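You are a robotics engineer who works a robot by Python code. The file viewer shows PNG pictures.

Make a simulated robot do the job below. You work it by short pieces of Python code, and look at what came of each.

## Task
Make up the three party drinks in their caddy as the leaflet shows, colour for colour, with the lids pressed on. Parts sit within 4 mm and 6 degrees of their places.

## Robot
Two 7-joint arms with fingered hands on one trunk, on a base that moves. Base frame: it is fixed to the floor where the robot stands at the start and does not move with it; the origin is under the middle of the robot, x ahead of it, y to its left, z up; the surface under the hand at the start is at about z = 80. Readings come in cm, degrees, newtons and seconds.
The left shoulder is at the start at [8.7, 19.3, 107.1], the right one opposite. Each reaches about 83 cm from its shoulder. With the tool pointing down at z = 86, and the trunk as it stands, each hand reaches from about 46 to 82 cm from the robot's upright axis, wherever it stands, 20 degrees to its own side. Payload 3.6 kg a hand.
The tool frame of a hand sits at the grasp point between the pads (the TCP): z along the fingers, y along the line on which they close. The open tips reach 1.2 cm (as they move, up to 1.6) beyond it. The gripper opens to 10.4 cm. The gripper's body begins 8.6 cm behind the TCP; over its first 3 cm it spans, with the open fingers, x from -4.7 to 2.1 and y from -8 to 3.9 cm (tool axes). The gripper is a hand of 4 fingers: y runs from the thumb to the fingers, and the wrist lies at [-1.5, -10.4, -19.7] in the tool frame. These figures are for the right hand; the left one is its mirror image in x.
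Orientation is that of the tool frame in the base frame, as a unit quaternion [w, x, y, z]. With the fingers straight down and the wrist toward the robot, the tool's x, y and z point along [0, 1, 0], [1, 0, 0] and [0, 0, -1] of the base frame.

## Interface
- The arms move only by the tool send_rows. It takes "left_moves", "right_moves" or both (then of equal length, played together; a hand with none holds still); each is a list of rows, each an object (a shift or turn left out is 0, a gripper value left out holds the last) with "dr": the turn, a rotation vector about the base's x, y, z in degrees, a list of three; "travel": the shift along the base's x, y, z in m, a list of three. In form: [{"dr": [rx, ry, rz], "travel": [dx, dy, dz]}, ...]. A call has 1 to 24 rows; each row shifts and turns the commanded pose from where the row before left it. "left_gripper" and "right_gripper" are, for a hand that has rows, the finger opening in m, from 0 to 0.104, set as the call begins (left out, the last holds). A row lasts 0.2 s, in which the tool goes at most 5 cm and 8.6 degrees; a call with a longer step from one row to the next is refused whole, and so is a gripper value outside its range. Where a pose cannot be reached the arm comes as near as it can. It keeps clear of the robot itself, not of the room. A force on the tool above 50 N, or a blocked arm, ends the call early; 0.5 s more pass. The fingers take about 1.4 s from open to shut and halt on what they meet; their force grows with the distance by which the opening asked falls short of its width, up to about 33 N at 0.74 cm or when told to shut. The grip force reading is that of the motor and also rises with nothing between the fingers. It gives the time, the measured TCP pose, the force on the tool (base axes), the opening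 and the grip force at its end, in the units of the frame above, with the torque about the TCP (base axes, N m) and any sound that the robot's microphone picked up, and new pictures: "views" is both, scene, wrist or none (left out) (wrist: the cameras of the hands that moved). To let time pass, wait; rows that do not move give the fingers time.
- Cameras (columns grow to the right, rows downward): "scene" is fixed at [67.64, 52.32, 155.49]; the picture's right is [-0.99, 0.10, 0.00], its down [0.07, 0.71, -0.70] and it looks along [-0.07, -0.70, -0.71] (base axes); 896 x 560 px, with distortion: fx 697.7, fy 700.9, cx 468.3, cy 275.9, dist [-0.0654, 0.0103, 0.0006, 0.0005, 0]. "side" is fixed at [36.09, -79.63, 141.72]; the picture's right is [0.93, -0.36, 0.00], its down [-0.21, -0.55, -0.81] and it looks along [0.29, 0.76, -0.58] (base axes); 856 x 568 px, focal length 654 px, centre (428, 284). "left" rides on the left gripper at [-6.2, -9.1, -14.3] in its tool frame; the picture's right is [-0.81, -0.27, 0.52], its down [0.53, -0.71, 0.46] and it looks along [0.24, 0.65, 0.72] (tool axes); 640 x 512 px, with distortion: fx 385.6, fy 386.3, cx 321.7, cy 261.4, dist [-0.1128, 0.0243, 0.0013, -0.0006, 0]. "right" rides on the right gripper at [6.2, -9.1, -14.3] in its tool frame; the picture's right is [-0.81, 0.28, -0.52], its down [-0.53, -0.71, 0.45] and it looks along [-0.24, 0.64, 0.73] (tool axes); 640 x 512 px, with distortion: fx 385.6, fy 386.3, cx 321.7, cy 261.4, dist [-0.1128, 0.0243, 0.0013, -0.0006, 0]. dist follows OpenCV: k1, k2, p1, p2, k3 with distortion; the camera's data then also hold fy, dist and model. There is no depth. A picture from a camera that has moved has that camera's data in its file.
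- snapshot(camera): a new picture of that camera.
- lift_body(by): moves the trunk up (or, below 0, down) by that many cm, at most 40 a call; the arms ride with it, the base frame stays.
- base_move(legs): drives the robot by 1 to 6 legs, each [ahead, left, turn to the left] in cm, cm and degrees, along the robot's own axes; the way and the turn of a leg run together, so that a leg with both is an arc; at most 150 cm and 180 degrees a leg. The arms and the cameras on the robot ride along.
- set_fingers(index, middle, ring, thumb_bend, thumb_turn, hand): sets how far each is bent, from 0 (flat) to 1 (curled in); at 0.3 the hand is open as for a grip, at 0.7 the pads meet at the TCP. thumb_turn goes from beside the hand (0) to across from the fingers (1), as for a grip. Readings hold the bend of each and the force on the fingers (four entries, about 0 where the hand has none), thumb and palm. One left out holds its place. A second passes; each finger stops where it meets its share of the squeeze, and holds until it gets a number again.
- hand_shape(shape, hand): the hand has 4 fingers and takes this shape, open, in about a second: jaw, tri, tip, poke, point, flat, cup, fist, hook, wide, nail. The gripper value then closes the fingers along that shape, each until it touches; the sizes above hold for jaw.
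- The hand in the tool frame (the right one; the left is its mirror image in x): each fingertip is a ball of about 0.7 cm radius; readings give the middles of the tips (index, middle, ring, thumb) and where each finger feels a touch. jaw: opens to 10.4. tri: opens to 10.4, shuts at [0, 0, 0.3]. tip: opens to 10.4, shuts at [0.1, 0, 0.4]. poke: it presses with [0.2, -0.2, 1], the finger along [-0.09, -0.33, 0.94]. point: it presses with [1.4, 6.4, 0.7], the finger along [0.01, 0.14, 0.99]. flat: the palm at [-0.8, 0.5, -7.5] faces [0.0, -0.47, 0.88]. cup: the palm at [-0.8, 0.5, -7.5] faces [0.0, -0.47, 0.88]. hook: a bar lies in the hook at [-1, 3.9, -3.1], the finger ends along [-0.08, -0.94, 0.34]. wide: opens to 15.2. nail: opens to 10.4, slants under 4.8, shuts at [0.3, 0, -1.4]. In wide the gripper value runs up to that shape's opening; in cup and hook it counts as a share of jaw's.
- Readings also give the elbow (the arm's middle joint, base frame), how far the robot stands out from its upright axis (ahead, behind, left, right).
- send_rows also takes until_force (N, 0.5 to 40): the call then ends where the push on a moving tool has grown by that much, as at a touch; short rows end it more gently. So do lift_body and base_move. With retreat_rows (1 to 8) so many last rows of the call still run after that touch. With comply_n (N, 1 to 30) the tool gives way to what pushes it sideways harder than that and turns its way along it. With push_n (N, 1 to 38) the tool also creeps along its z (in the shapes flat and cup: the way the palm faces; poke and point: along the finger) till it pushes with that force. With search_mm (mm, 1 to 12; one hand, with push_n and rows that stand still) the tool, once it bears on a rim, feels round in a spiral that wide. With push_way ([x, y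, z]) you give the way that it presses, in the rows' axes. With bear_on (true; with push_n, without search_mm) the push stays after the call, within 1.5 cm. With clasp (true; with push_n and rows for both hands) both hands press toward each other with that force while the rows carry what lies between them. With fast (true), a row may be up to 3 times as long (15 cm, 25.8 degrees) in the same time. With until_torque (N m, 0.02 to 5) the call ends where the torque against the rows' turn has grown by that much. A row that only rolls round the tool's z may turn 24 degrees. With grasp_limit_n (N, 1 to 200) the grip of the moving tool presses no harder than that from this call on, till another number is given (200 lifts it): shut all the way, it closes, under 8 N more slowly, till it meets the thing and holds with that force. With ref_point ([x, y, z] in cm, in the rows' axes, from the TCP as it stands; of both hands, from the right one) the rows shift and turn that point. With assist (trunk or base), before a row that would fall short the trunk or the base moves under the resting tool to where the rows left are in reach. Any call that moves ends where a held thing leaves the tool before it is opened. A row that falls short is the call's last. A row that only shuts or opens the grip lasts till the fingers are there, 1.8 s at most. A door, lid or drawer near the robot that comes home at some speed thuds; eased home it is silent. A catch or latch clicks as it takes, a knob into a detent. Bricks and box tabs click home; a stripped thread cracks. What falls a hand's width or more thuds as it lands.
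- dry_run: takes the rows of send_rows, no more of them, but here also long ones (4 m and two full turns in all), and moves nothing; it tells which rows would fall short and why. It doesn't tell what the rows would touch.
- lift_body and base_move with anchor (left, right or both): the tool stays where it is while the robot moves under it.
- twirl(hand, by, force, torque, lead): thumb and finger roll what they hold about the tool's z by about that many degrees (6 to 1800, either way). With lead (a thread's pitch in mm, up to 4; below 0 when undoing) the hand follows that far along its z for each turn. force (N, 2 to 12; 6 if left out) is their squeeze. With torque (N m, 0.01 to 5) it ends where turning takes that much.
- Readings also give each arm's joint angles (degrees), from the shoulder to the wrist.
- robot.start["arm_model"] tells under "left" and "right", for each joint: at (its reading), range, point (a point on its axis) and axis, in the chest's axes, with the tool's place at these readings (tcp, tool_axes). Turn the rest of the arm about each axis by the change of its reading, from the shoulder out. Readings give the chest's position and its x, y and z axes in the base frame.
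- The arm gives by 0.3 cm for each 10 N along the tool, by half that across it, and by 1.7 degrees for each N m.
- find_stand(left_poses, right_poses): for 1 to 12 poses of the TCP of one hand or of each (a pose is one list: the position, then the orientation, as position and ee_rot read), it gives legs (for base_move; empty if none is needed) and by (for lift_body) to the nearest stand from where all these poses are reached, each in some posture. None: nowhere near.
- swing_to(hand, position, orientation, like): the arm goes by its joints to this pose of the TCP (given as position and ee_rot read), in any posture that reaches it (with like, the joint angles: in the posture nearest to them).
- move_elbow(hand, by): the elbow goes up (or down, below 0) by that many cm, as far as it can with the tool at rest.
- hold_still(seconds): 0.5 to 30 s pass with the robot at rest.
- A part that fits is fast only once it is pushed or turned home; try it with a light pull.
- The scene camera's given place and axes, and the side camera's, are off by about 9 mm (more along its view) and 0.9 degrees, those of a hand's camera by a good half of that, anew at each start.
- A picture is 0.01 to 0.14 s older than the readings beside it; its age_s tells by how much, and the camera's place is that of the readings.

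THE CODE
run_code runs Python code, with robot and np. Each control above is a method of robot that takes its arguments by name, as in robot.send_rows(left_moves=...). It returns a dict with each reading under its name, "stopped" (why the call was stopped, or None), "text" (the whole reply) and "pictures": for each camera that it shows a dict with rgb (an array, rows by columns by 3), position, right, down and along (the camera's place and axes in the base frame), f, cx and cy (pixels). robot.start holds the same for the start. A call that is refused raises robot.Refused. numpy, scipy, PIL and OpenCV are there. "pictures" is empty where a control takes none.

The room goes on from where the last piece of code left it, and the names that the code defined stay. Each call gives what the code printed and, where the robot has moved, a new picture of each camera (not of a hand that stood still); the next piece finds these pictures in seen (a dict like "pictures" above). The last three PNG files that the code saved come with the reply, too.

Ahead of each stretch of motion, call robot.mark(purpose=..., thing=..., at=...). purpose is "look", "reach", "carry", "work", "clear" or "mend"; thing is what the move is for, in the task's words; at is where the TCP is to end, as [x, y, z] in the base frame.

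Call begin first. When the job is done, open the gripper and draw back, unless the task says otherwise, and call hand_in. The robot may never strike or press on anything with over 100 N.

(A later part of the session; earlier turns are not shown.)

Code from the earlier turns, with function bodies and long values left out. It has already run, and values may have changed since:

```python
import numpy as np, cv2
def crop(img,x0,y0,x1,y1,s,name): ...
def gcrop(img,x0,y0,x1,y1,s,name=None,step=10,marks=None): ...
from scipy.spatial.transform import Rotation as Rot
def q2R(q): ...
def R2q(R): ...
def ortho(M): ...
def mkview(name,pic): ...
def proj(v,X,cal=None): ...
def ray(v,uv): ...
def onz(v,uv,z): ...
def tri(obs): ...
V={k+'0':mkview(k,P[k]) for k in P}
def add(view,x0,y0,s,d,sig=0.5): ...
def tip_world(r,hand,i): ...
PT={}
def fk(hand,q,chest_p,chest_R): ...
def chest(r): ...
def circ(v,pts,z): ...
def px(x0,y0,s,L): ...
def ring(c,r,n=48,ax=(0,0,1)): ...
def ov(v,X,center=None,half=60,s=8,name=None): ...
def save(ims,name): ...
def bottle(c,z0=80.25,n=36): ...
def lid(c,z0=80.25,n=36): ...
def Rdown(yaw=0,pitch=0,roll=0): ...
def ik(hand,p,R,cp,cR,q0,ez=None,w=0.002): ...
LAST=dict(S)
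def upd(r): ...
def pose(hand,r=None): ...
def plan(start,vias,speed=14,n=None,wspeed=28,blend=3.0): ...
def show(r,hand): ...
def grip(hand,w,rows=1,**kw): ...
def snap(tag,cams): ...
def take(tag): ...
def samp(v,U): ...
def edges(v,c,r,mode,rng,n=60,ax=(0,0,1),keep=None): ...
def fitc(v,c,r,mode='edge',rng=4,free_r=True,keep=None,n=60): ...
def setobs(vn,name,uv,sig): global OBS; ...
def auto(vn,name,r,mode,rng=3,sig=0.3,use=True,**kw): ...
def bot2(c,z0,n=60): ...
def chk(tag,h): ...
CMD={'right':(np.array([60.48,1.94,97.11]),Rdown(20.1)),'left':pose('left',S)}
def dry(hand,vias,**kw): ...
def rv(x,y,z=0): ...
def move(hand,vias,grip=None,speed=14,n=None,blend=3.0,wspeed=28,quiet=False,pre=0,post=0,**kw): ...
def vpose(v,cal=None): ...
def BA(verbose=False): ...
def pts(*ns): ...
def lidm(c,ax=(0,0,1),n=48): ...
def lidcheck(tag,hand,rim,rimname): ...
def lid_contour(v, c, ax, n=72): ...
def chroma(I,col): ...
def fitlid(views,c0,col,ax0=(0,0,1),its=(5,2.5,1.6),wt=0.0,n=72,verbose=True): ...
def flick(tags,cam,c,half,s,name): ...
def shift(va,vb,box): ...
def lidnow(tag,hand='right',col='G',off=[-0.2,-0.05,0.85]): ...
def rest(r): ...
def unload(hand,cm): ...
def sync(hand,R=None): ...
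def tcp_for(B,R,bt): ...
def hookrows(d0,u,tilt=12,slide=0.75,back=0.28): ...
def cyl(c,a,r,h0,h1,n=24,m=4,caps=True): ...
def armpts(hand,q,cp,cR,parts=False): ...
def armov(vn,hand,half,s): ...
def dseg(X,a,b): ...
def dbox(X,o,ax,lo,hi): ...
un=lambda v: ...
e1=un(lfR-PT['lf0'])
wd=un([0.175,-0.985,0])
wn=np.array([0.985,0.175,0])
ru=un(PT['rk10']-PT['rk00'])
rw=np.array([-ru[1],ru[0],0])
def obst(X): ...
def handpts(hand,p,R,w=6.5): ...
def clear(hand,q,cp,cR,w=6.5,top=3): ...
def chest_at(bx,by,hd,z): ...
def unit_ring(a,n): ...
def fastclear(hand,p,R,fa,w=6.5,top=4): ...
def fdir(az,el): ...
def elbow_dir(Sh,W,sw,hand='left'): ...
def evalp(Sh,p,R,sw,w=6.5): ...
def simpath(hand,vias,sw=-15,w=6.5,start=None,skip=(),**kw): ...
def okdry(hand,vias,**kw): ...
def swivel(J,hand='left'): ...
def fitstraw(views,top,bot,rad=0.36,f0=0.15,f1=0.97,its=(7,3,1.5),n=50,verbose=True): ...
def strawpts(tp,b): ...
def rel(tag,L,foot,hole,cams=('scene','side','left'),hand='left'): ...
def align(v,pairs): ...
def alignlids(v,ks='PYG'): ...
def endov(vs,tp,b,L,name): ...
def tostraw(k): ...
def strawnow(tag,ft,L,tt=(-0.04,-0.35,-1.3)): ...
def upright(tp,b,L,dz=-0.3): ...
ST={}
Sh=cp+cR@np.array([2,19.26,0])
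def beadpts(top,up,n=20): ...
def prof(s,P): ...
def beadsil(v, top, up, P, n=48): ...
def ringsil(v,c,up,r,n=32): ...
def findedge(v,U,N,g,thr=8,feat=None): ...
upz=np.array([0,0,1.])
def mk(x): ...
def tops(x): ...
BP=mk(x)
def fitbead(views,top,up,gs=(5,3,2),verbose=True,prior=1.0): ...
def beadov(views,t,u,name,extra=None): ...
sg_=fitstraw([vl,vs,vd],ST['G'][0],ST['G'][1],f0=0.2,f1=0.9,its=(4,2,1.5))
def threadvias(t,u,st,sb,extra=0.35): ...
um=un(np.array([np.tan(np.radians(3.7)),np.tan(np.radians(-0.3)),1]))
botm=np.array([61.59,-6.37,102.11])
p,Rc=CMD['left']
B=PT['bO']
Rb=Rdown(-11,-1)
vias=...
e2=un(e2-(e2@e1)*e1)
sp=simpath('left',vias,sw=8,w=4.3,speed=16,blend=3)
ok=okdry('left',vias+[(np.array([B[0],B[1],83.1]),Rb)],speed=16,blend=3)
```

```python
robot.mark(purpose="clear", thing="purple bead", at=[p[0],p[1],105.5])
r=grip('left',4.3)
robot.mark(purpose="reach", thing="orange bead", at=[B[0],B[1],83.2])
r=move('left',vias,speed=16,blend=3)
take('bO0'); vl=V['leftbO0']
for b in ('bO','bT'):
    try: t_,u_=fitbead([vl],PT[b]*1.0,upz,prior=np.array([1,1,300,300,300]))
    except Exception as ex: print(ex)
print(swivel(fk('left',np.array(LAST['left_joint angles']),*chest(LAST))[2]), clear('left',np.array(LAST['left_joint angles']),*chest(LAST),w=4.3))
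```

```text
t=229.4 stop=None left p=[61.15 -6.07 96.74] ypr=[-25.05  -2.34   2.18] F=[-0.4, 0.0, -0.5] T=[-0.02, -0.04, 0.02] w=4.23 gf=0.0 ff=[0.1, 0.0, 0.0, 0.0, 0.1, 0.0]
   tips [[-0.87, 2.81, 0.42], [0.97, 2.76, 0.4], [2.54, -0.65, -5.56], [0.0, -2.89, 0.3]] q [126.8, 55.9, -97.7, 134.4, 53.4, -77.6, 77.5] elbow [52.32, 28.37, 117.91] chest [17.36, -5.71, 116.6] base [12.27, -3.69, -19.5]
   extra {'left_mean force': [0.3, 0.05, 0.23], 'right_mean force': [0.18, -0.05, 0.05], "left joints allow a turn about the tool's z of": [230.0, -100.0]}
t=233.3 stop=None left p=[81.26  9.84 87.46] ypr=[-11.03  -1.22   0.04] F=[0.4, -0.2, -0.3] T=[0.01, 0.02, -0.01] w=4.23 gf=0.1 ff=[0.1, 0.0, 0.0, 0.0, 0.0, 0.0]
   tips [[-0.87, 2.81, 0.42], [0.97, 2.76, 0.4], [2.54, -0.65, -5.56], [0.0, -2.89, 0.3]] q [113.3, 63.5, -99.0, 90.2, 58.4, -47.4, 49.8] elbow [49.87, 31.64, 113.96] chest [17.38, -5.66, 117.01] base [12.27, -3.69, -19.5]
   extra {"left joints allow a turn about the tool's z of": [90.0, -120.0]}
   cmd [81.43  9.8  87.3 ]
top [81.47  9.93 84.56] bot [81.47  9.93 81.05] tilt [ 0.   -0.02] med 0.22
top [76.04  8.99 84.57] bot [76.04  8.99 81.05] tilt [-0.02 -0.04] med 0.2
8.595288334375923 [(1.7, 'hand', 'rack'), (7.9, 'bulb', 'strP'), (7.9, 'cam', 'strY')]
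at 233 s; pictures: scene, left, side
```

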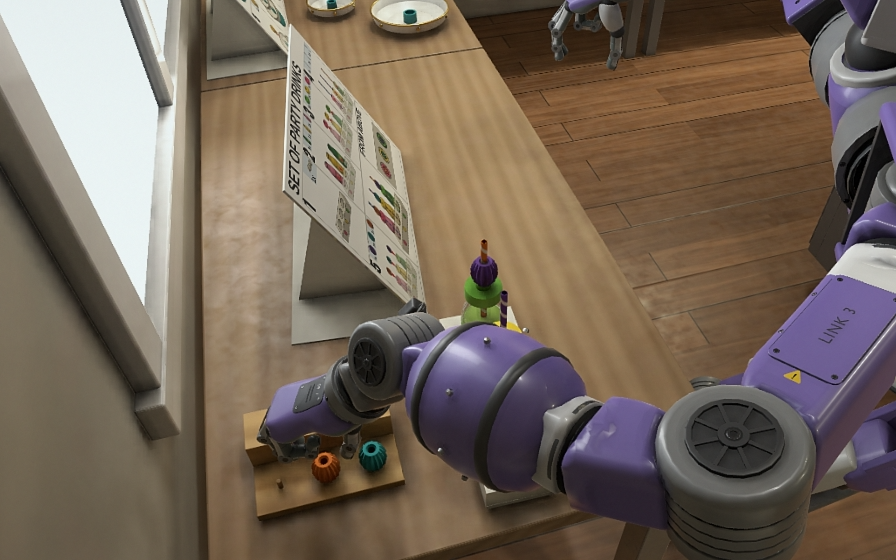

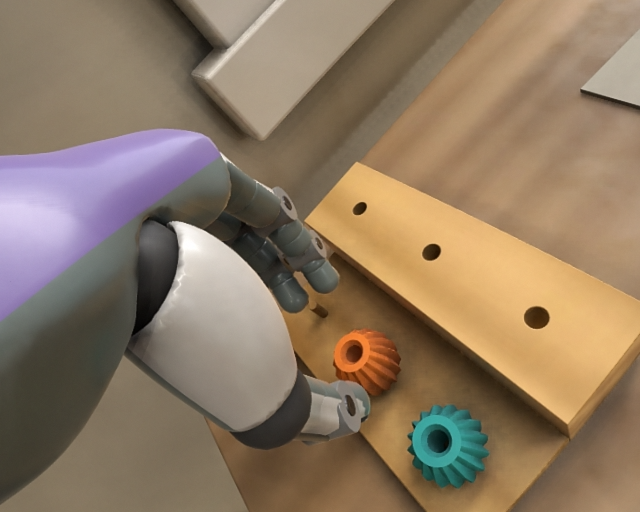

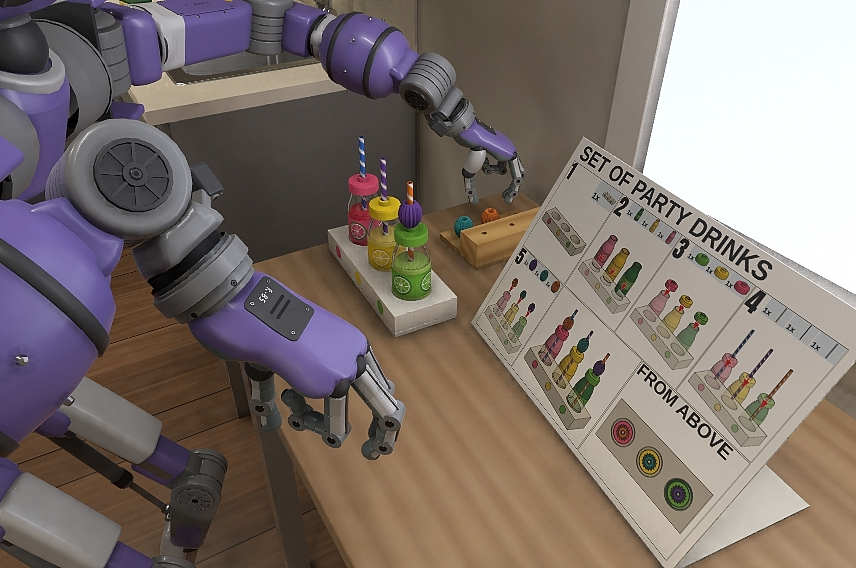

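```python
p,Rc=CMD['left']
tg=np.array([p[0]+0.05,p[1]+0.0,83.07])
r=move('left',[(tg+[0,0,2.5],Rc),(tg,Rc)],n=5,blend=1,until_force=4)
if not r['stopped']:
    r=grip('left',0,rows=3,grasp_limit_n=8)
take('bO1'); vl=V['leftbO1']
t,u=fitbead([vl],PT['bO']*1.0,upz,prior=np.array([1,1,30,10,10]))
pm,Rm=pose('left'); print(Rm.T@(t-pm),Rm.T@u)
```

```text
t=235.4 stop=None left p=[81.47  9.98 83.14] ypr=[-11.12  -0.9    0.01] F=[0.5, -1.3, -0.6] T=[0.01, -0.01, 0.02] w=4.23 gf=0.0 ff=[0.0, 0.0, 0.1, 0.1, 0.1, 0.0]
   tips [[-0.87, 2.81, 0.42], [0.97, 2.76, 0.4], [2.54, -0.65, -5.56], [0.0, -2.89, 0.3]] q [107.9, 61.3, -99.2, 86.3, 54.7, -42.4, 52.2] elbow [50.41, 30.81, 112.19] chest [17.39, -5.66, 117.0] base [12.27, -3.69, -19.5]
   extra {"left joints allow a turn about the tool's z of": [20.0, -110.0]}
   cmd [81.48  9.8  83.07]
t=237.1 stop=None left p=[81.47 10.   83.17] ypr=[-11.12  -1.06   0.02] F=[-0.6, -0.5, 0.0] T=[-0.02, 0.02, -0.02] w=2.65 gf=6.4 ff=[3.1, 1.7, 0.0, 0.1, 4.9, 0.0]
   tips [[-0.9, 2.09, 0.42], [0.94, 1.91, 0.35], [2.53, -0.75, -6.07], [0.01, -2.09, 0.27]] q [107.9, 61.4, -99.2, 86.4, 54.7, -42.4, 52.2] elbow [50.41, 30.81, 112.19] chest [17.39, -5.65, 117.0] base [12.27, -3.69, -19.5]
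   extra {'left_mean force': [-0.11, -0.12, 0.16], 'left_touch': [[-0.76, 1.63, 0.23], [0.56, 1.51, 0.27], None, [-0.05, -1.5, 0.1]], 'right_mean force': [0.16, -0.04, -0.27], "left joints allow a turn about the tool's z of": [20.0, -110.0]}
top [81.5   9.94 84.57] bot [81.59  9.94 81.06] tilt [-1.56 -0.08] med 0.27
[-0.06  0.06 -1.4 ] [-0.01 -0.01 -1.  ]
at 237 s; pictures: scene, left, side
```

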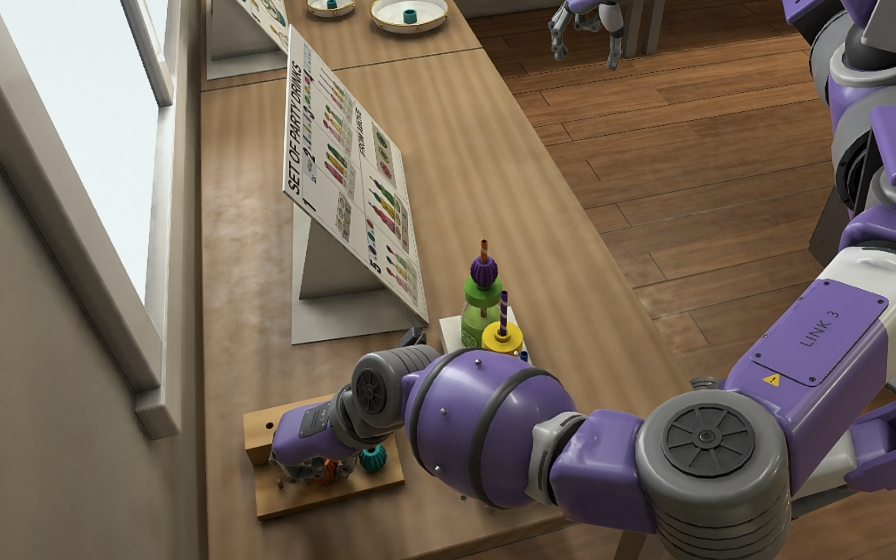

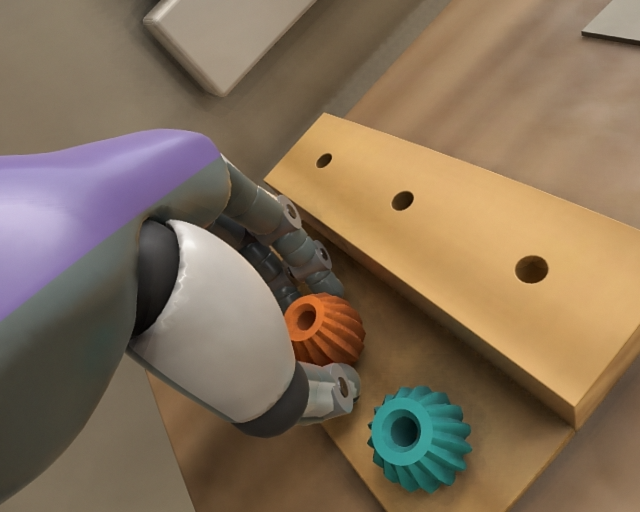

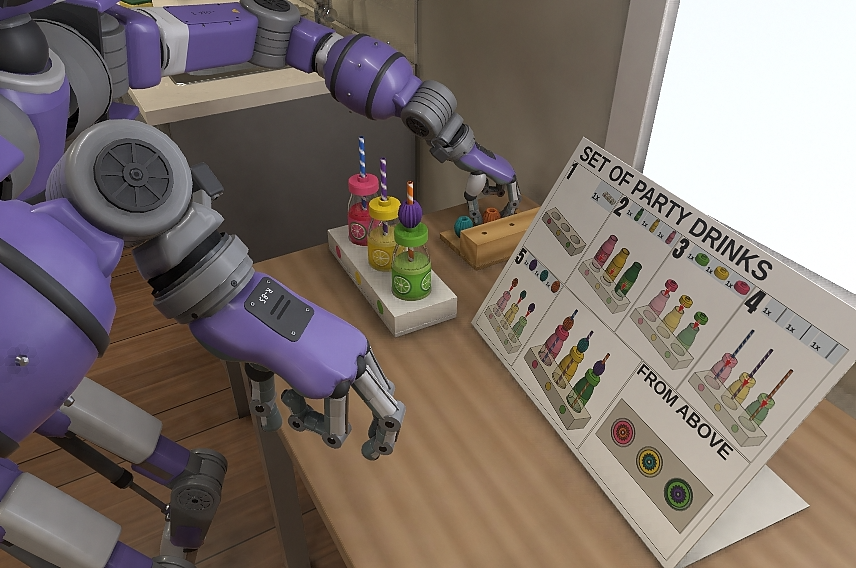

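```python
btool=np.array([-0.04,0.14,-1.55])
Rg=Rdown(-30,-1)
T=ST['P'][0]
hov=np.r_[T[:2],101.1+0.9+3.51]-Rg@btool
print(hov)
p,Rc=CMD['left']
vias=[(p+[0,0,7],Rc),(np.array([75,10,104.0]),Rdown(-19,-1)),(np.r_[hov[:2]+[2.5,0],106.3],Rg),(hov,Rg)]
sp=simpath('left',vias,sw=5,w=2.8,speed=16,blend=5)
for s in sp: print(s)
ok=okdry('left',vias+[(hov-[0,0,7.8],Rdown(-30,-4))],speed=16,blend=5); print(ok)
if ok and min(s[2][0][0] for s in sp[4:])>1.0:
    robot.mark(purpose="carry", thing="orange bead onto the pink bottle's straw", at=[hov[0],hov[1],96.7])
    r=move('left',vias,speed=16,blend=5)
```

```text
[ 59.15  10.19 103.96]
([81.5, 9.8, 83.1], np.float64(47.7), [(0.7, 'hand', 'rack'), (4.7, 'bulb', 'strP'), (7.5, 'cam', 'rY')])
([81.5, 9.8, 83.8], np.float64(47.5), [(0.8, 'hand', 'rack'), (4.9, 'bulb', 'strP'), (7.9, 'cam', 'rY')])
([81.5, 9.8, 85.8], np.float64(47.0), [(0.9, 'hand', 'rack'), (6.0, 'bulb', 'strP'), (7.9, 'cam', 'strY')])
([81.3, 9.8, 88.7], np.float64(46.3), [(2.9, 'hand', 'rack'), (7.4, 'bulb', 'strP'), (8.2, 'cam', 'strY')])
([80.6, 9.8, 91.7], np.float64(45.3), [(5.6, 'hand', 'rack'), (9.0, 'cam', 'strY'), (9.3, 'bulb', 'strP')])
([79.4, 9.9, 94.5], np.float64(44.0), [(8.4, 'hand', 'rack'), (10.2, 'cam', 'strY'), (11.0, 'cam', 'strP')])
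([78.1, 9.9, 97.3], np.float64(42.7), [(11.3, 'hand', 'rack'), (11.6, 'cam', 'strY'), (12.0, 'cam', 'strP')])
([76.8, 9.9, 100.1], np.float64(41.7), [(13.4, 'hand', 'strP'), (13.5, 'cam', 'strY'), (13.5, 'hand', 'rP')])
([75.1, 10.0, 102.4], np.float64(40.4), [(12.3, 'hand', 'strP'), (13.2, 'hand', 'rP'), (13.9, 'hand', 'strY')])
([72.8, 10.0, 104.0], np.float64(38.7), [(10.3, 'hand', 'strP'), (12.4, 'hand', 'strY'), (12.5, 'hand', 'rP')])
([70.0, 10.1, 104.9], np.float64(36.4), [(7.9, 'hand', 'strP'), (10.8, 'hand', 'strY'), (11.3, 'hand', 'rP')])
([66.9, 10.1, 105.4], np.float64(33.9), [(5.5, 'hand', 'strP'), (9.5, 'hand', 'strY'), (10.3, 'hand', 'rP')])
([63.9, 10.2, 105.9], np.float64(31.4), [(3.9, 'hand', 'strP'), (7.8, 'hand', 'strY'), (9.9, 'hand', 'rP')])
([61.2, 10.2, 105.7], np.float64(29.1), [(3.0, 'hand', 'strP'), (6.5, 'hand', 'strY'), (9.4, 'hand', 'rP')])
([59.7, 10.2, 104.5], np.float64(27.3), [(2.1, 'hand', 'strP'), (5.6, 'hand', 'strY'), (8.2, 'hand', 'rP')])
([59.2, 10.2, 104.0], np.float64(26.7), [(1.9, 'hand', 'strP'), (5.4, 'hand', 'strY'), (7.8, 'hand', 'rP')])
True
t=240.6 stop=None left p=[ 59.2   10.27 104.13] ypr=[-29.9   -0.97  -0.16] F=[0.0, 0.1, 0.6] T=[0.0, 0.03, 0.0] w=2.46 gf=8.0 ff=[4.6, 2.7, 0.0, 0.1, 6.8, 0.0]
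   tips [[-0.89, 2.07, 0.35], [0.91, 1.88, 0.25], [2.53, -0.4, -6.64], [0.01, -2.09, 0.27]] q [130.7, 93.5, -81.0, 138.0, 83.1, -72.9, 36.4] elbow [36.7, 41.26, 116.19] chest [17.32, -5.66, 116.25] base [12.27, -3.69, -19.5]
   extra {'left_touch': [[-0.63, 1.55, 0.23], [0.6, 1.4, 0.29], None, [0.05, -1.51, 0.14]], "left joints allow a turn about the tool's z of": [210.0, -130.0]}
   cmd [ 59.15  10.19 103.96]
at 241 s; pictures: scene, left, side
```

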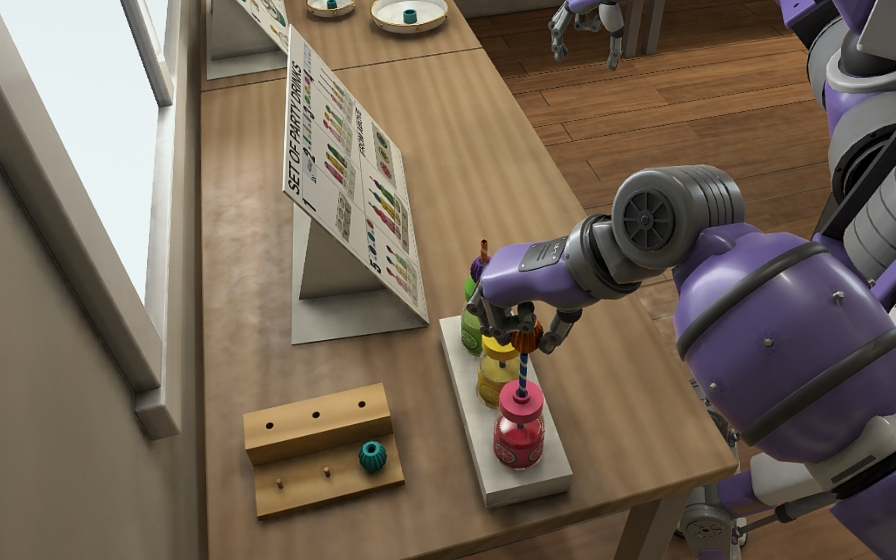

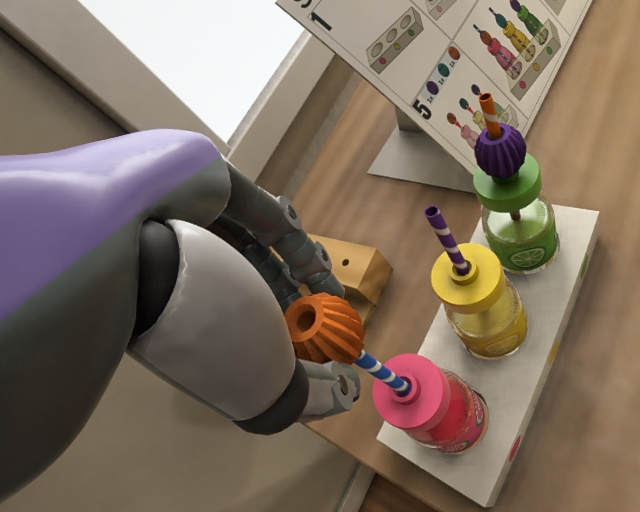

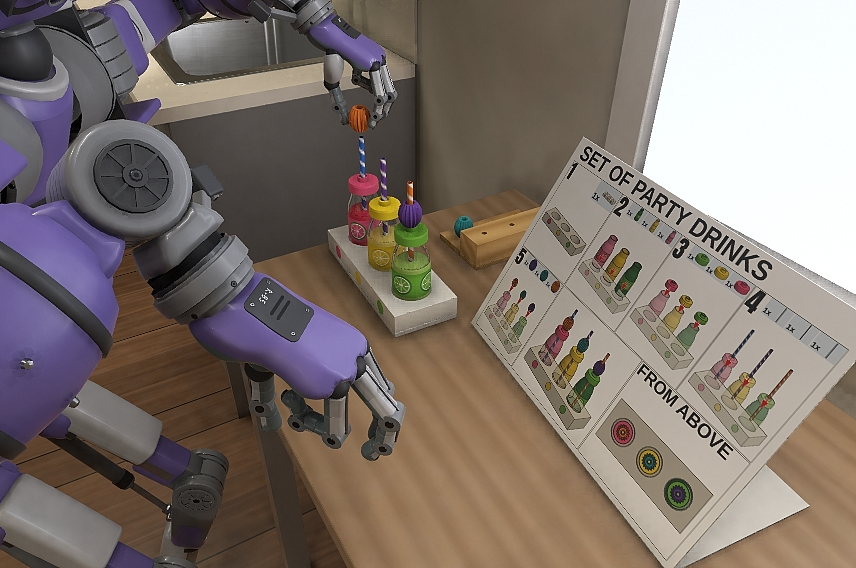

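```python
take('bO2')
vl,vs,vd=V['leftbO2'],V['scenebO2'],V['sidebO2']
pm,Rm=pose('left'); t0=pm+Rm@btool; up=Rm@np.array([0,0.018,-1]); print(t0)
print(alignlids(vl,'PY'))
t,u=fitbead([vl,vs,vd],t0,up)
t,u=fitbead([vl,vs,vd],t,u,gs=(3,2))
print('left+side'); fitbead([vl,vd],t,u,gs=(3,2))
print('scene+side'); fitbead([vs,vd],t,u,gs=(3,2))
sg_=fitstraw([vl,vs,vd],ST['P'][0],ST['P'][1],f0=0.2,f1=0.9,its=(4,2,1.5))
print('bot-straw',t-u*BP['H']-sg_[0])
beadov([vl,vs,vd],t,u,'bO2_1.png',ring(sg_[0],0.36,12))
```

```text
[ 59.28  10.18 105.68]
nu [ 0.08 -0.03  0.02  0.2   0.41 -0.12] res 0.195963440431683
2
top [ 59.21  10.11 105.78] bot [ 59.26  10.13 102.26] tilt [-0.84 -0.39] med 0.33
top [ 59.21  10.11 105.78] bot [ 59.27  10.13 102.26] tilt [-0.89 -0.32] med 0.3
left+side
top [ 59.22  10.1  105.77] bot [ 59.28  10.14 102.26] tilt [-1.06 -0.53] med 0.28
scene+side
top [ 59.22  10.11 105.77] bot [ 59.22  10.09 102.26] tilt [-0.07  0.36] med 0.29
top [ 59.26  10.15 101.1 ] bot [59.22 10.26 94.72] tilt [ 0.38 -1.  ] n [49, 50, 50] med 0.2
bot-straw [ 0.   -0.03  1.16]
at 241 s; pictures: bO2_1.png
```

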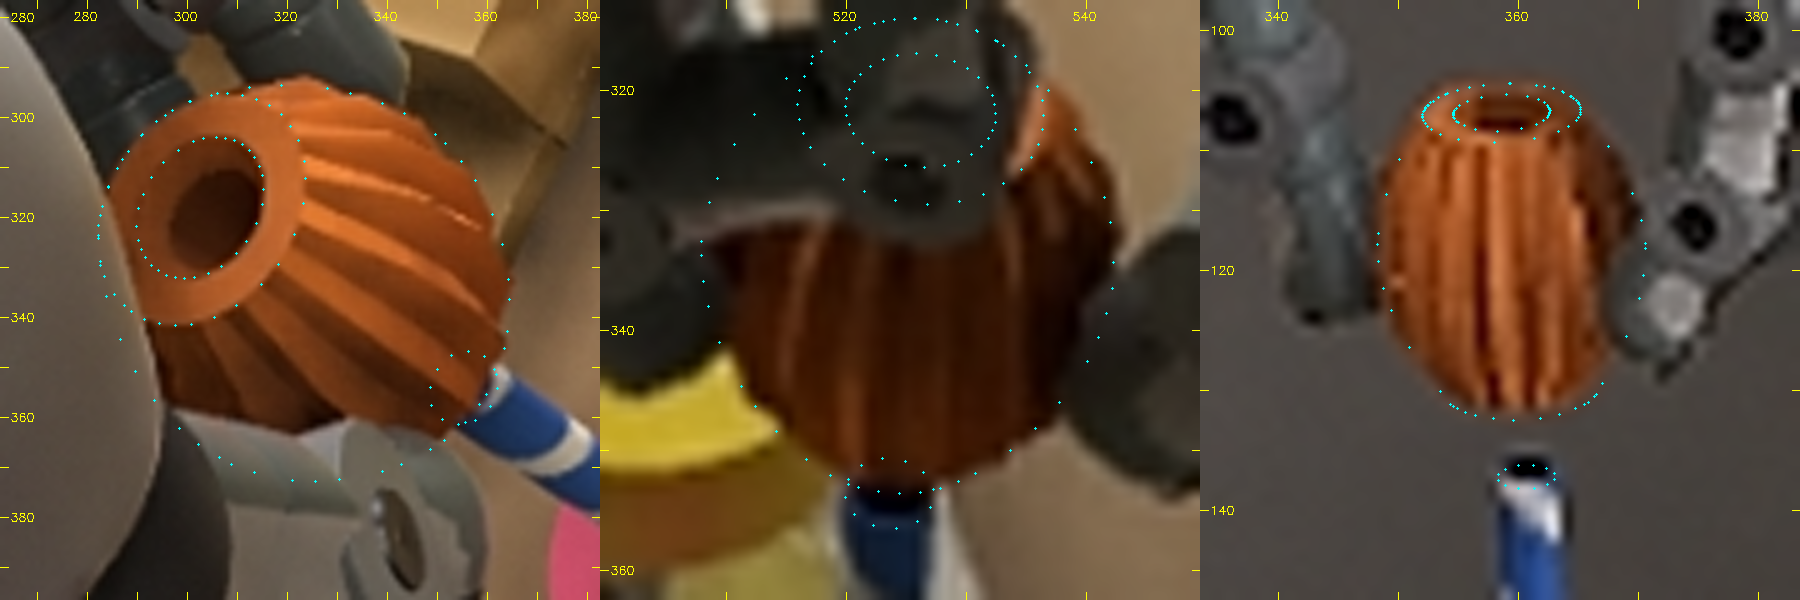

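```python
um=un(np.array([np.tan(np.radians(-0.7)),np.tan(np.radians(-0.3)),1])); botm=np.array([59.25,10.12,102.26])
vias=threadvias(botm+um*BP['H'],um,sg_[0],sg_[1]); print([v[0] for v in vias])
if okdry('left',vias,n=18,blend=0.2):
    r=move('left',vias,n=18,blend=0.2,until_force=2.5)
```

```text
turn [0.7  1.08 0.01]
[array([ 59.2 ,  10.19, 103.1 ]), array([59.15, 10.32, 96.07])]
t=244.8 stop=stopped in row 18 (left hand): the force on the tool changed by as much as was asked; the commanded pose now lies on the row's line, as far along as the tool got left p=[59.21 10.33 96.53] ypr=[-30.     0.14   0.21] F=[0.1, 0.0, 0.0] T=[0.01, 0.04, -0.01] w=2.45 gf=7.7 ff=[4.7, 3.1, 0.0, 0.0, 7.2, 0.0]
   tips [[-0.89, 2.07, 0.35], [0.91, 1.88, 0.25], [2.53, -0.4, -6.64], [0.11, -1.99, 0.29]] q [120.1, 95.3, -88.5, 140.3, 68.9, -62.0, 39.8] elbow [35.76, 41.47, 115.18] chest [17.31, -5.67, 116.26] base [12.27, -3.69, -19.5]
   extra {'left_touch': [[-0.62, 1.59, 0.33], [0.58, 1.43, 0.17], None, [-0.02, -1.52, 0.23]], "left joints allow a turn about the tool's z of": [220.0, -10.0], 'stopped in row 18 (left hand)': "the force on the tool changed by as much as was asked; the commanded pose now lies on the row's line, as far along as the tool got"}
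   cmd [59.16 10.31 96.53]
at 245 s; pictures: scene, left, side
```

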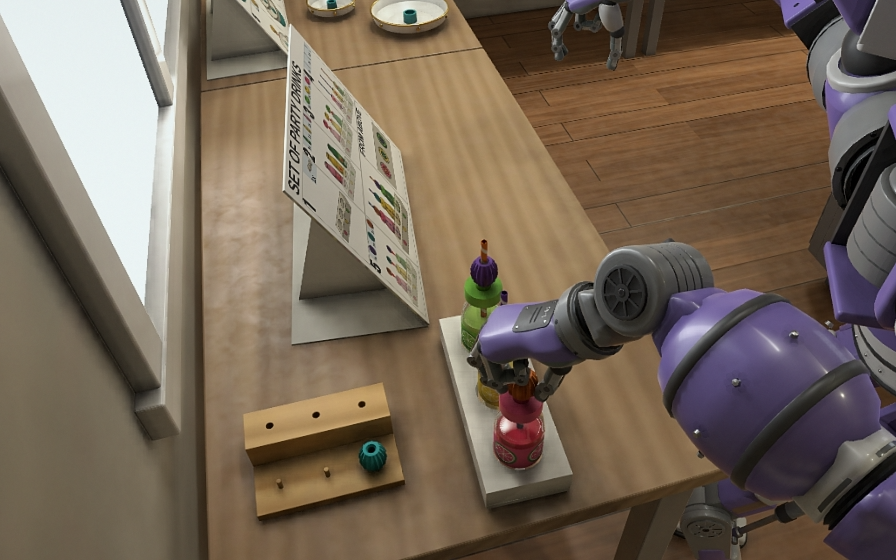

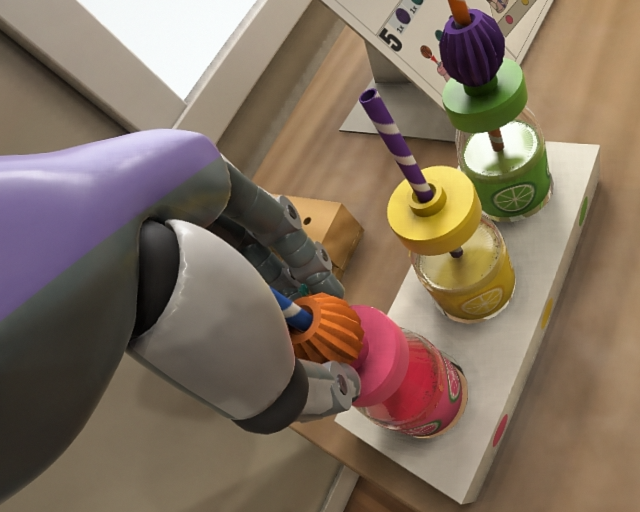

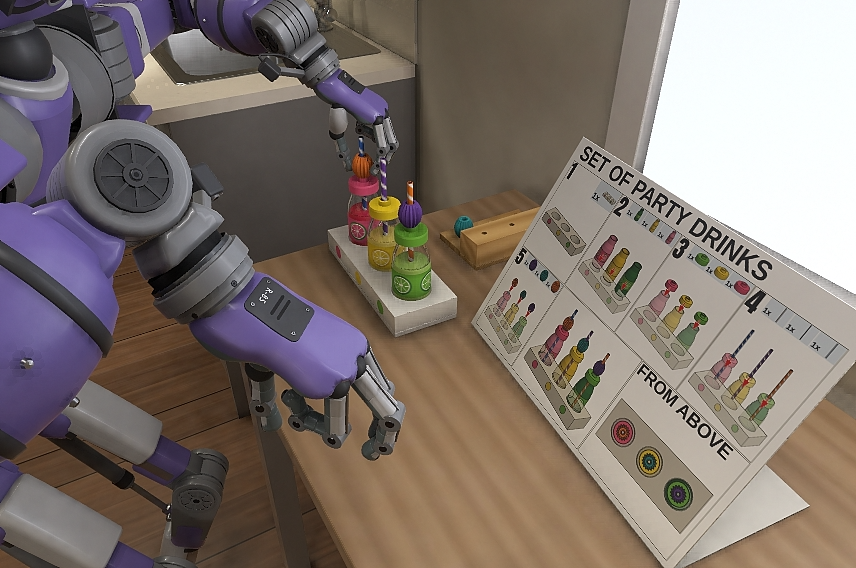

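```python
take('bO3')
_obst0=obst
def obst(X):
    D=_obst0(X)
    for k in BEADED: D['bead'+k]=np.linalg.norm(X-(PT['L'+k]+[0,0,1.75]),axis=1)-1.9
    return D
BEADED='GP'
p,Rc=CMD['left']; B=PT['bT']; Rb=Rdown(-14,1.5)
vias=[(p+[0.05,-0.1,8.8],Rc),(np.array([70,9.5,105.0]),Rdown(-22,1)),(np.array([B[0],B[1],98.0]),Rb),(np.array([B[0],B[1],87.3]),Rb)]
sp=simpath('left',vias,sw=-5,w=4.3,speed=15,blend=3)
for s in sp: print(s)
for sw in (-12,0,8):
    W=np.r_[B[:2],83.1]+Rb@np.array([1.5,-10.45,-19.7]); print(sw,fastclear('left',np.r_[B[:2],83.1],Rb,elbow_dir(Sh,W,sw)[0],4.3,5)[0])
ok=okdry('left',vias+[(np.array([B[0],B[1],83.1]),Rb)],speed=15,blend=3); print(ok)
if ok and min(s[2][0][0] for s in sp[4:])>1.0:
    robot.mark(purpose="clear", thing="orange bead", at=[p[0],p[1],105.3])
    r=grip('left',4.3)
    robot.mark(purpose="reach", thing="teal bead", at=[B[0],B[1],83.2])
    r=move('left',vias,speed=15,blend=3)
    take('bT0'); vl=V['leftbT0']
    t_,u_=fitbead([vl],PT['bT']*1.0,upz,prior=np.array([1,1,300,300,300]))
    print(swivel(fk('left',np.array(LAST['left_joint angles']),*chest(LAST))[2]), clear('left',np.array(LAST['left_joint angles']),*chest(LAST),w=4.3,top=5))
```

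```text
([59.2, 10.3, 96.5], np.float64(26.1), [(-0.0, 'hand', 'beadP'), (0.9, 'hand', 'strP'), (1.0, 'hand', 'rP')])
([59.2, 10.3, 97.2], np.float64(26.1), [(-0.0, 'hand', 'beadP'), (0.9, 'hand', 'strP'), (1.6, 'hand', 'rP')])
([59.2, 10.3, 99.0], np.float64(26.3), [(0.7, 'hand', 'beadP'), (1.3, 'hand', 'strP'), (3.2, 'hand', 'rP')])
([59.2, 10.3, 101.6], np.float64(26.8), [(1.4, 'hand', 'strP'), (2.7, 'hand', 'beadP'), (4.6, 'hand', 'strY')])
([59.6, 10.2, 104.1], np.float64(27.9), [(2.3, 'hand', 'strP'), (4.9, 'hand', 'beadP'), (5.2, 'hand', 'strY')])
([61.4, 10.1, 105.2], np.float64(29.7), [(2.6, 'hand', 'strP'), (5.6, 'hand', 'beadP'), (6.2, 'hand', 'strY')])
([64.3, 9.9, 105.2], np.float64(32.2), [(3.2, 'hand', 'strP'), (5.9, 'hand', 'beadP'), (7.7, 'hand', 'strY')])
([67.2, 9.7, 105.1], np.float64(34.8), [(5.0, 'hand', 'strP'), (7.1, 'hand', 'beadP'), (9.1, 'hand', 'strY')])
([69.9, 9.5, 104.4], np.float64(36.9), [(7.0, 'hand', 'strP'), (8.2, 'hand', 'beadP'), (9.9, 'hand', 'strY')])
([72.0, 9.3, 102.7], np.float64(38.5), [(8.6, 'hand', 'strP'), (8.8, 'hand', 'beadP'), (10.5, 'hand', 'rP')])
([73.9, 9.1, 100.4], np.float64(39.8), [(9.6, 'hand', 'beadP'), (10.2, 'hand', 'strP'), (10.5, 'hand', 'rP')])
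([75.4, 9.0, 98.1], np.float64(40.9), [(10.6, 'hand', 'beadP'), (10.7, 'hand', 'rP'), (11.2, 'hand', 'strP')])
([76.0, 8.9, 95.3], np.float64(41.4), [(9.0, 'hand', 'rack'), (9.2, 'cam', 'strY'), (10.3, 'flange', 'strP')])
([76.0, 8.9, 92.4], np.float64(41.5), [(6.2, 'hand', 'rack'), (6.9, 'cam', 'strY'), (8.1, 'wrist', 'strP')])
([76.0, 8.9, 89.8], np.float64(41.8), [(3.6, 'hand', 'rack'), (5.2, 'cam', 'strY'), (6.1, 'wrist', 'strP')])
([76.0, 8.9, 87.9], np.float64(42.1), [(1.9, 'hand', 'rack'), (4.1, 'cam', 'strY'), (4.9, 'wrist', 'strP')])
([76.0, 8.9, 87.3], np.float64(42.2), [(1.4, 'hand', 'rack'), (3.8, 'cam', 'strY'), (4.6, 'wrist', 'strP')])
-12 [(0.4, 'hand', 'rack'), (2.8, 'wrist', 'strP'), (3.4, 'cam', 'strY'), (3.4, 'wrist', 'beadP'), (4.3, 'cam', 'rY')]
0 [(0.4, 'hand', 'rack'), (3.1, 'wrist', 'strP'), (3.4, 'cam', 'strY'), (3.6, 'wrist', 'beadP'), (4.3, 'cam', 'rY')]
8 [(0.4, 'hand', 'rack'), (3.3, 'wrist', 'strP'), (3.4, 'cam', 'strY'), (3.8, 'wrist', 'beadP'), (4.3, 'cam', 'rY')]
True
t=246.4 stop=None left p=[59.22 10.33 96.5 ] ypr=[-30.     0.28   0.43] F=[-1.0, -0.1, -0.5] T=[0.05, 0.02, -0.03] w=4.14 gf=0.1 ff=[0.0, 0.0, 0.0, 0.0, 0.1, 0.0]
   tips [[-0.86, 2.82, 0.39], [0.86, 2.81, 0.43], [2.54, -0.61, -5.62], [-0.01, -2.98, 0.29]] q [120.1, 95.2, -88.6, 140.3, 68.9, -62.0, 39.8] elbow [35.9, 41.38, 115.49] chest [17.32, -5.66, 116.26] base [12.27, -3.69, -19.5]
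   extra {'left_mean force': [-0.21, 0.16, 0.29], 'right_mean force': [-0.03, -0.5, 0.24], "left joints allow a turn about the tool's z of": [220.0, -10.0]}
t=250.0 stop=None left p=[75.9   9.16 87.3 ] ypr=[-13.9    1.65   0.13] F=[-0.2, -0.7, 1.4] T=[0.0, 0.02, 0.02] w=4.15 gf=0.2 ff=[0.0, 0.0, 0.1, 0.0, 0.0, 0.1]
   tips [[-0.86, 2.82, 0.39], [0.93, 2.92, 0.46], [2.47, -0.68, -5.54], [-0.01, -2.98, 0.29]] q [107.8, 69.1, -90.8, 102.7, 56.4, -54.3, 50.5] elbow [47.45, 33.58, 112.92] chest [17.35, -5.66, 116.54] base [12.27, -3.69, -19.5]
   extra {"left joints allow a turn about the tool's z of": [120.0, -160.0]}
   cmd [76.    8.92 87.3 ]
top [76.04  8.82 84.57] bot [76.04  8.82 81.05] tilt [-0.01  0.01] med 0.43
4.5093056427191245 [(1.6, 'hand', 'rack'), (3.9, 'cam', 'strY'), (5.2, 'hand', 'strY'), (5.2, 'wrist', 'strP'), (5.8, 'flange', 'strP')]
at 250 s; pictures: scene, left, side
```

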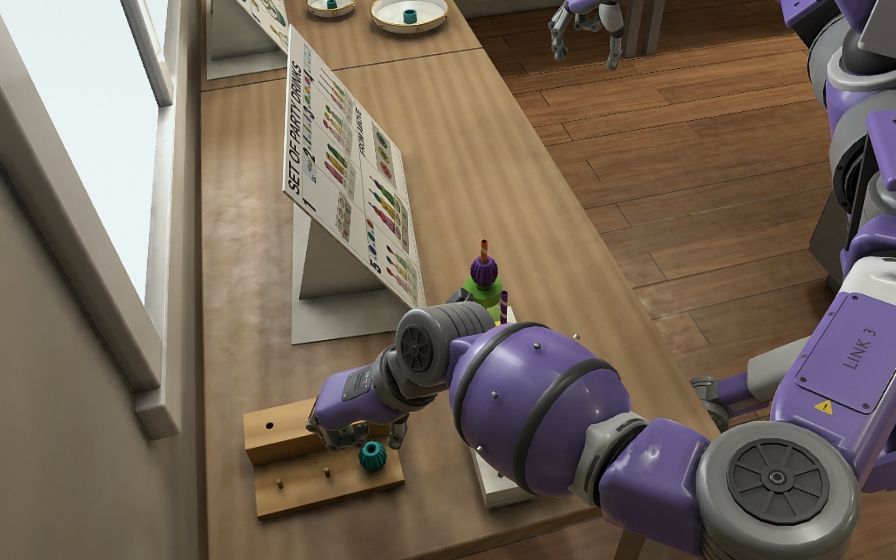

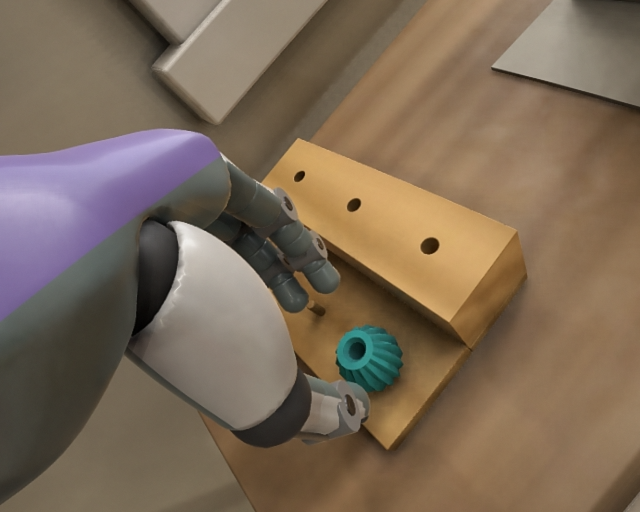

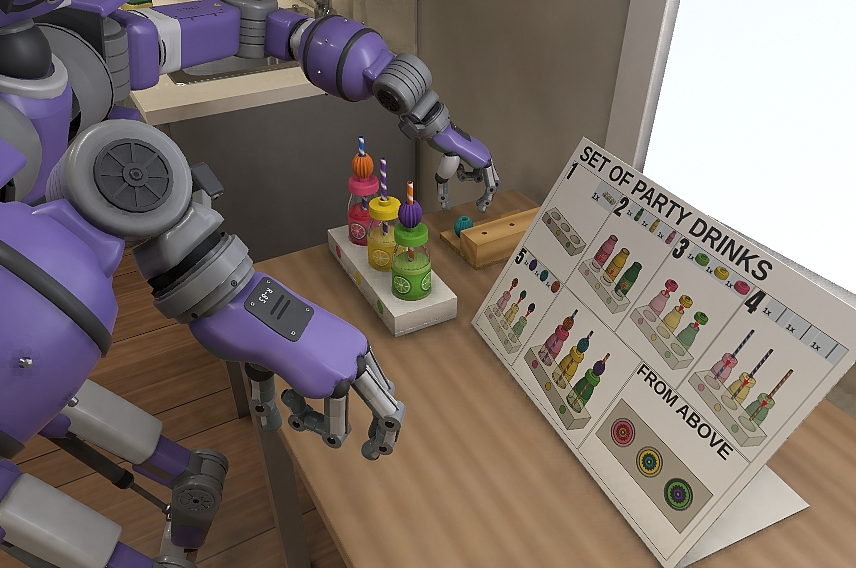

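```python
t_,u_=fitbead([vl],t_,upz,gs=(3,2),prior=np.array([1,1,300,300,300]))
p,Rc=CMD['left']
tg=np.array([p[0]+0.03,p[1]-0.18,83.1])
r=move('left',[(tg+[0,0,2.5],Rc),(tg,Rc)],n=5,blend=1,until_force=3.5)
if not r['stopped']:
    r=grip('left',0,rows=3,grasp_limit_n=8)
take('bT1'); vl=V['leftbT1']
t,u=fitbead([vl],PT['bT']*1.0,upz,prior=np.array([1,1,30,10,10]))
pm,Rm=pose('left'); print(Rm.T@(t-pm),Rm.T@u)
```

```text
top [76.04  8.81 84.57] bot [76.04  8.81 81.05] tilt [-0.01  0.01] med 0.43
t=252.2 stop=None left p=[75.95  8.92 82.97] ypr=[-13.97   1.65   0.12] F=[0.4, -1.1, -0.8] T=[-0.02, -0.02, 0.02] w=4.15 gf=0.0 ff=[0.0, 0.0, 0.1, 0.0, 0.1, 0.0]
   tips [[-0.86, 2.82, 0.39], [0.93, 2.92, 0.46], [2.47, -0.68, -5.54], [-0.01, -2.98, 0.29]] q [102.6, 67.0, -91.6, 99.7, 51.5, -49.6, 53.6] elbow [48.02, 33.31, 111.11] chest [17.35, -5.66, 116.54] base [12.27, -3.69, -19.5]
   extra {"left joints allow a turn about the tool's z of": [110.0, -150.0]}
   cmd [76.03  8.74 83.1 ]
t=253.7 stop=None left p=[75.95  8.94 83.  ] ypr=[-13.9    1.49   0.15] F=[0.3, 0.8, 0.1] T=[-0.03, 0.01, 0.0] w=2.53 gf=7.8 ff=[4.2, 3.9, 0.0, 0.0, 7.7, 0.0]
   tips [[-0.95, 1.88, 0.44], [0.93, 2.0, 0.39], [2.49, -0.68, -5.96], [0.06, -2.03, 0.32]] q [102.6, 67.0, -91.6, 99.8, 51.5, -49.7, 53.6] elbow [48.02, 33.31, 111.11] chest [17.35, -5.66, 116.54] base [12.27, -3.69, -19.5]
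   extra {'left_mean force': [-0.18, 0.14, 0.16], 'left_touch': [[-0.61, 1.53, 0.34], [0.73, 1.58, 0.3], None, [0.08, -1.54, 0.22]], 'right_mean force': [-0.02, -0.06, -0.14], "left joints allow a turn about the tool's z of": [110.0, -150.0]}
top [75.99  8.98 84.57] bot [76.06  9.03 81.06] tilt [-1.14 -0.78] med 0.28
[ 0.05 -0.01 -1.57] [-0.02 -0.04 -1.  ]
at 254 s; pictures: scene, left, side
```

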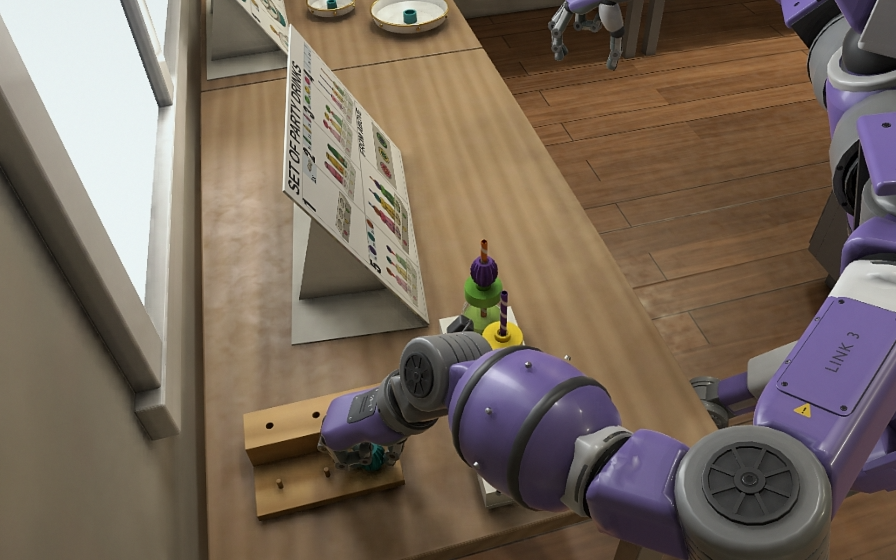

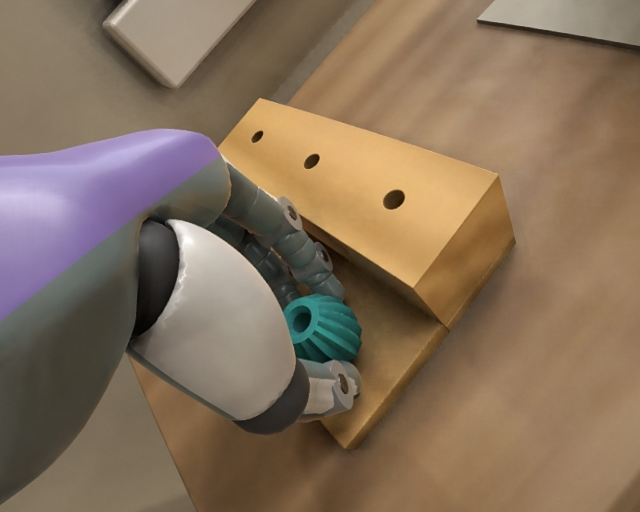

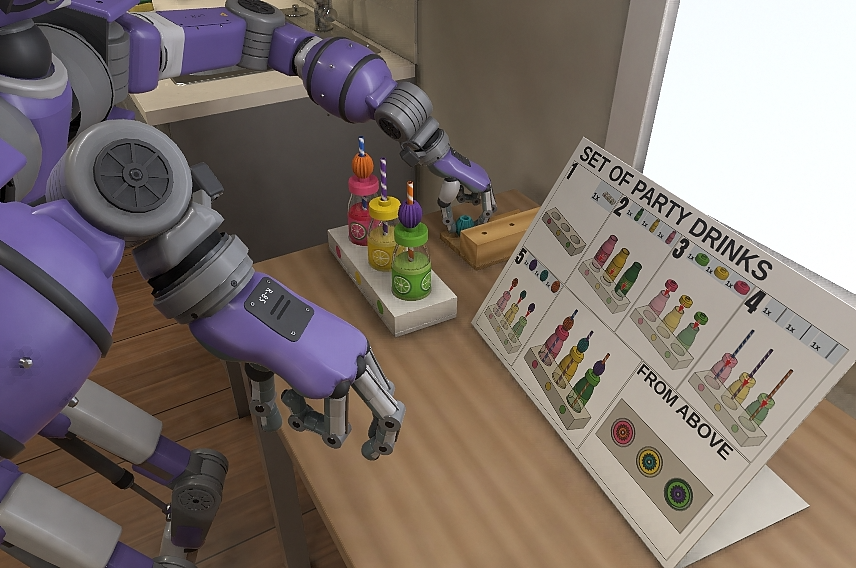

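```python
btool=np.array([0.04,0.06,-1.68])
Rg=Rdown(-22,1.5)
T=ST['Y'][0]
hov=np.r_[T[:2],101.1+0.9+3.51]-Rg@btool
print(hov)
p,Rc=CMD['left']
vias=[(p+[0,0,12],Rc),(np.array([72,7,104.0]),Rdown(-17,1.5)),(np.r_[hov[:2]+[2.5,0.8],106.2],Rg),(hov,Rg)]
sp=simpath('left',vias+[(hov-[0,0,7.6],Rg)],sw=4,w=2.8,speed=16,blend=4,skip=())
for s in sp: print(s)
sp=simpath('left',vias,sw=4,w=2.8,speed=16,blend=4)
ok=okdry('left',vias+[(hov-[0,0,7.8],Rdown(-22,-1))],speed=16,blend=4); print(ok)
if ok and min(s[2][0][0] for s in sp[4:])>1.0:
    robot.mark(purpose="carry", thing="teal bead onto the yellow bottle's straw", at=[hov[0],hov[1],96.6])
    r=move('left',vias,speed=16,blend=4)
    take('bT2')
    vl,vs,vd=V['leftbT2'],V['scenebT2'],V['sidebT2']
    pm,Rm=pose('left'); t0=pm+Rm@btool; up=Rm@np.array([0,-0.03,-1]); print(t0)
    print(alignlids(vl,'PYG'))
    t,u=fitbead([vl,vs,vd],t0,up)
    t,u=fitbead([vl,vs,vd],t,u,gs=(3,2))
    print('left+side'); fitbead([vl,vd],t,u,gs=(3,2))
    print('scene+side'); fitbead([vs,vd],t,u,gs=(3,2))
    sg_=fitstraw([vl,vs,vd],ST['Y'][0],ST['Y'][1],f0=0.2,f1=0.9,its=(4,2,1.5))
    print('bot-straw',t-u*BP['H']-sg_[0])
    beadov([vl,vs,vd],t,u,'bT2_1.png',ring(sg_[0],0.36,12))
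```

```text
[ 60.03   1.89 103.83]
([76.0, 8.7, 83.1], np.float64(43.2), [(0.5, 'hand', 'rack'), (3.1, 'wrist', 'strP'), (3.3, 'cam', 'strY')])
([76.0, 8.7, 83.8], np.float64(43.0), [(0.5, 'hand', 'rack'), (3.3, 'cam', 'strY'), (3.4, 'wrist', 'strP')])
([76.0, 8.7, 85.8], np.float64(42.5), [(0.7, 'hand', 'rack'), (3.3, 'cam', 'strY'), (4.1, 'wrist', 'strP')])
([76.0, 8.7, 88.7], np.float64(42.0), [(2.7, 'hand', 'rack'), (4.5, 'cam', 'strY'), (5.5, 'wrist', 'strP')])
([76.0, 8.7, 92.0], np.float64(41.5), [(5.8, 'hand', 'rack'), (6.5, 'cam', 'strY'), (7.7, 'wrist', 'strP')])
([75.6, 8.6, 95.1], np.float64(41.0), [(8.7, 'cam', 'strY'), (8.8, 'hand', 'rack'), (9.8, 'flange', 'strP')])
([74.7, 8.1, 98.1], np.float64(40.2), [(10.6, 'hand', 'beadP'), (10.8, 'hand', 'rP'), (11.0, 'flange', 'strP')])
([73.3, 7.6, 101.0], np.float64(39.2), [(10.1, 'hand', 'beadP'), (10.6, 'hand', 'strP'), (11.1, 'hand', 'rP')])
([71.6, 6.8, 103.3], np.float64(37.9), [(9.3, 'hand', 'strP'), (9.4, 'hand', 'strY'), (9.6, 'hand', 'beadP')])
([69.2, 5.7, 104.6], np.float64(36.0), [(7.3, 'hand', 'strY'), (7.9, 'hand', 'strP'), (8.9, 'hand', 'beadP')])
([66.3, 4.4, 105.3], np.float64(33.7), [(5.0, 'hand', 'strY'), (6.8, 'hand', 'strP'), (8.3, 'hand', 'beadP')])
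([63.4, 3.1, 105.9], np.float64(31.4), [(3.7, 'hand', 'strY'), (6.7, 'hand', 'strP'), (8.1, 'hand', 'strG')])
([61.0, 2.2, 104.7], np.float64(28.8), [(2.3, 'hand', 'strY'), (6.1, 'hand', 'strG'), (6.6, 'hand', 'strP')])
([60.0, 1.9, 101.9], np.float64(27.2), [(0.5, 'hand', 'strY'), (5.0, 'hand', 'strG'), (5.2, 'hand', 'beadG')])
([60.0, 1.9, 99.0], np.float64(26.7), [(0.5, 'hand', 'strY'), (2.8, 'hand', 'rY'), (3.9, 'hand', 'beadG')])
([60.0, 1.9, 96.9], np.float64(26.5), [(0.4, 'hand', 'strY'), (0.9, 'hand', 'rY'), (3.5, 'hand', 'beadG')])
([60.0, 1.9, 96.2], np.float64(26.5), [(0.3, 'hand', 'rY'), (0.4, 'hand', 'strY'), (3.5, 'hand', 'beadG')])
True
t=257.0 stop=None left p=[ 60.09   2.04 103.91] ypr=[-21.86   1.33   0.07] F=[-0.7, 0.3, 0.3] T=[-0.01, -0.02, -0.02] w=2.55 gf=8.0 ff=[4.1, 3.9, 0.0, 0.0, 7.5, 0.1]
   tips [[-0.95, 1.88, 0.44], [0.93, 2.0, 0.39], [2.5, -0.53, -6.55], [0.06, -2.03, 0.32]] q [127.4, 71.7, -79.0, 136.5, 73.8, -84.5, 62.4] elbow [46.72, 34.87, 118.01] chest [17.45, -5.77, 116.38] base [12.27, -3.69, -19.5]
   extra {'left_touch': [[-0.66, 1.54, 0.26], [0.69, 1.65, 0.28], None, [0.0, -1.5, 0.25]], "left joints allow a turn about the tool's z of": [220.0, -130.0]}
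   cmd [ 60.03   1.89 103.83]
[ 60.2    2.04 105.59]
Traceback (most recent call last):
  File "code74", line 11, in alignlids
    align(v,pr); return len(pr)
    ~~~~~^^^^^^
  File "code74", line 5, in align
    s=least_squares(f,np.zeros(6)); f(s.x); print('nu',s.x,'res',np.abs(s.fun[:-6]).max()*0.4)
  File "code74", line 4, in f
    def f(x): v['nu']=x; return np.r_[((proj(v,P3)-U)/0.4).ravel(),x/np.array([.08,.08,.08,.3,.3,.3])]
                                        ~~~~^^^^^^
  File "code5", line 19, in proj
    Y=(np.atleast_2d(X)-p)@R
       ~~~~~~~~~~~~~~~~^~
ValueError: operands could not be broadcast together with shapes (1,0) (3,)
at 257 s; pictures: scene, left, side
```

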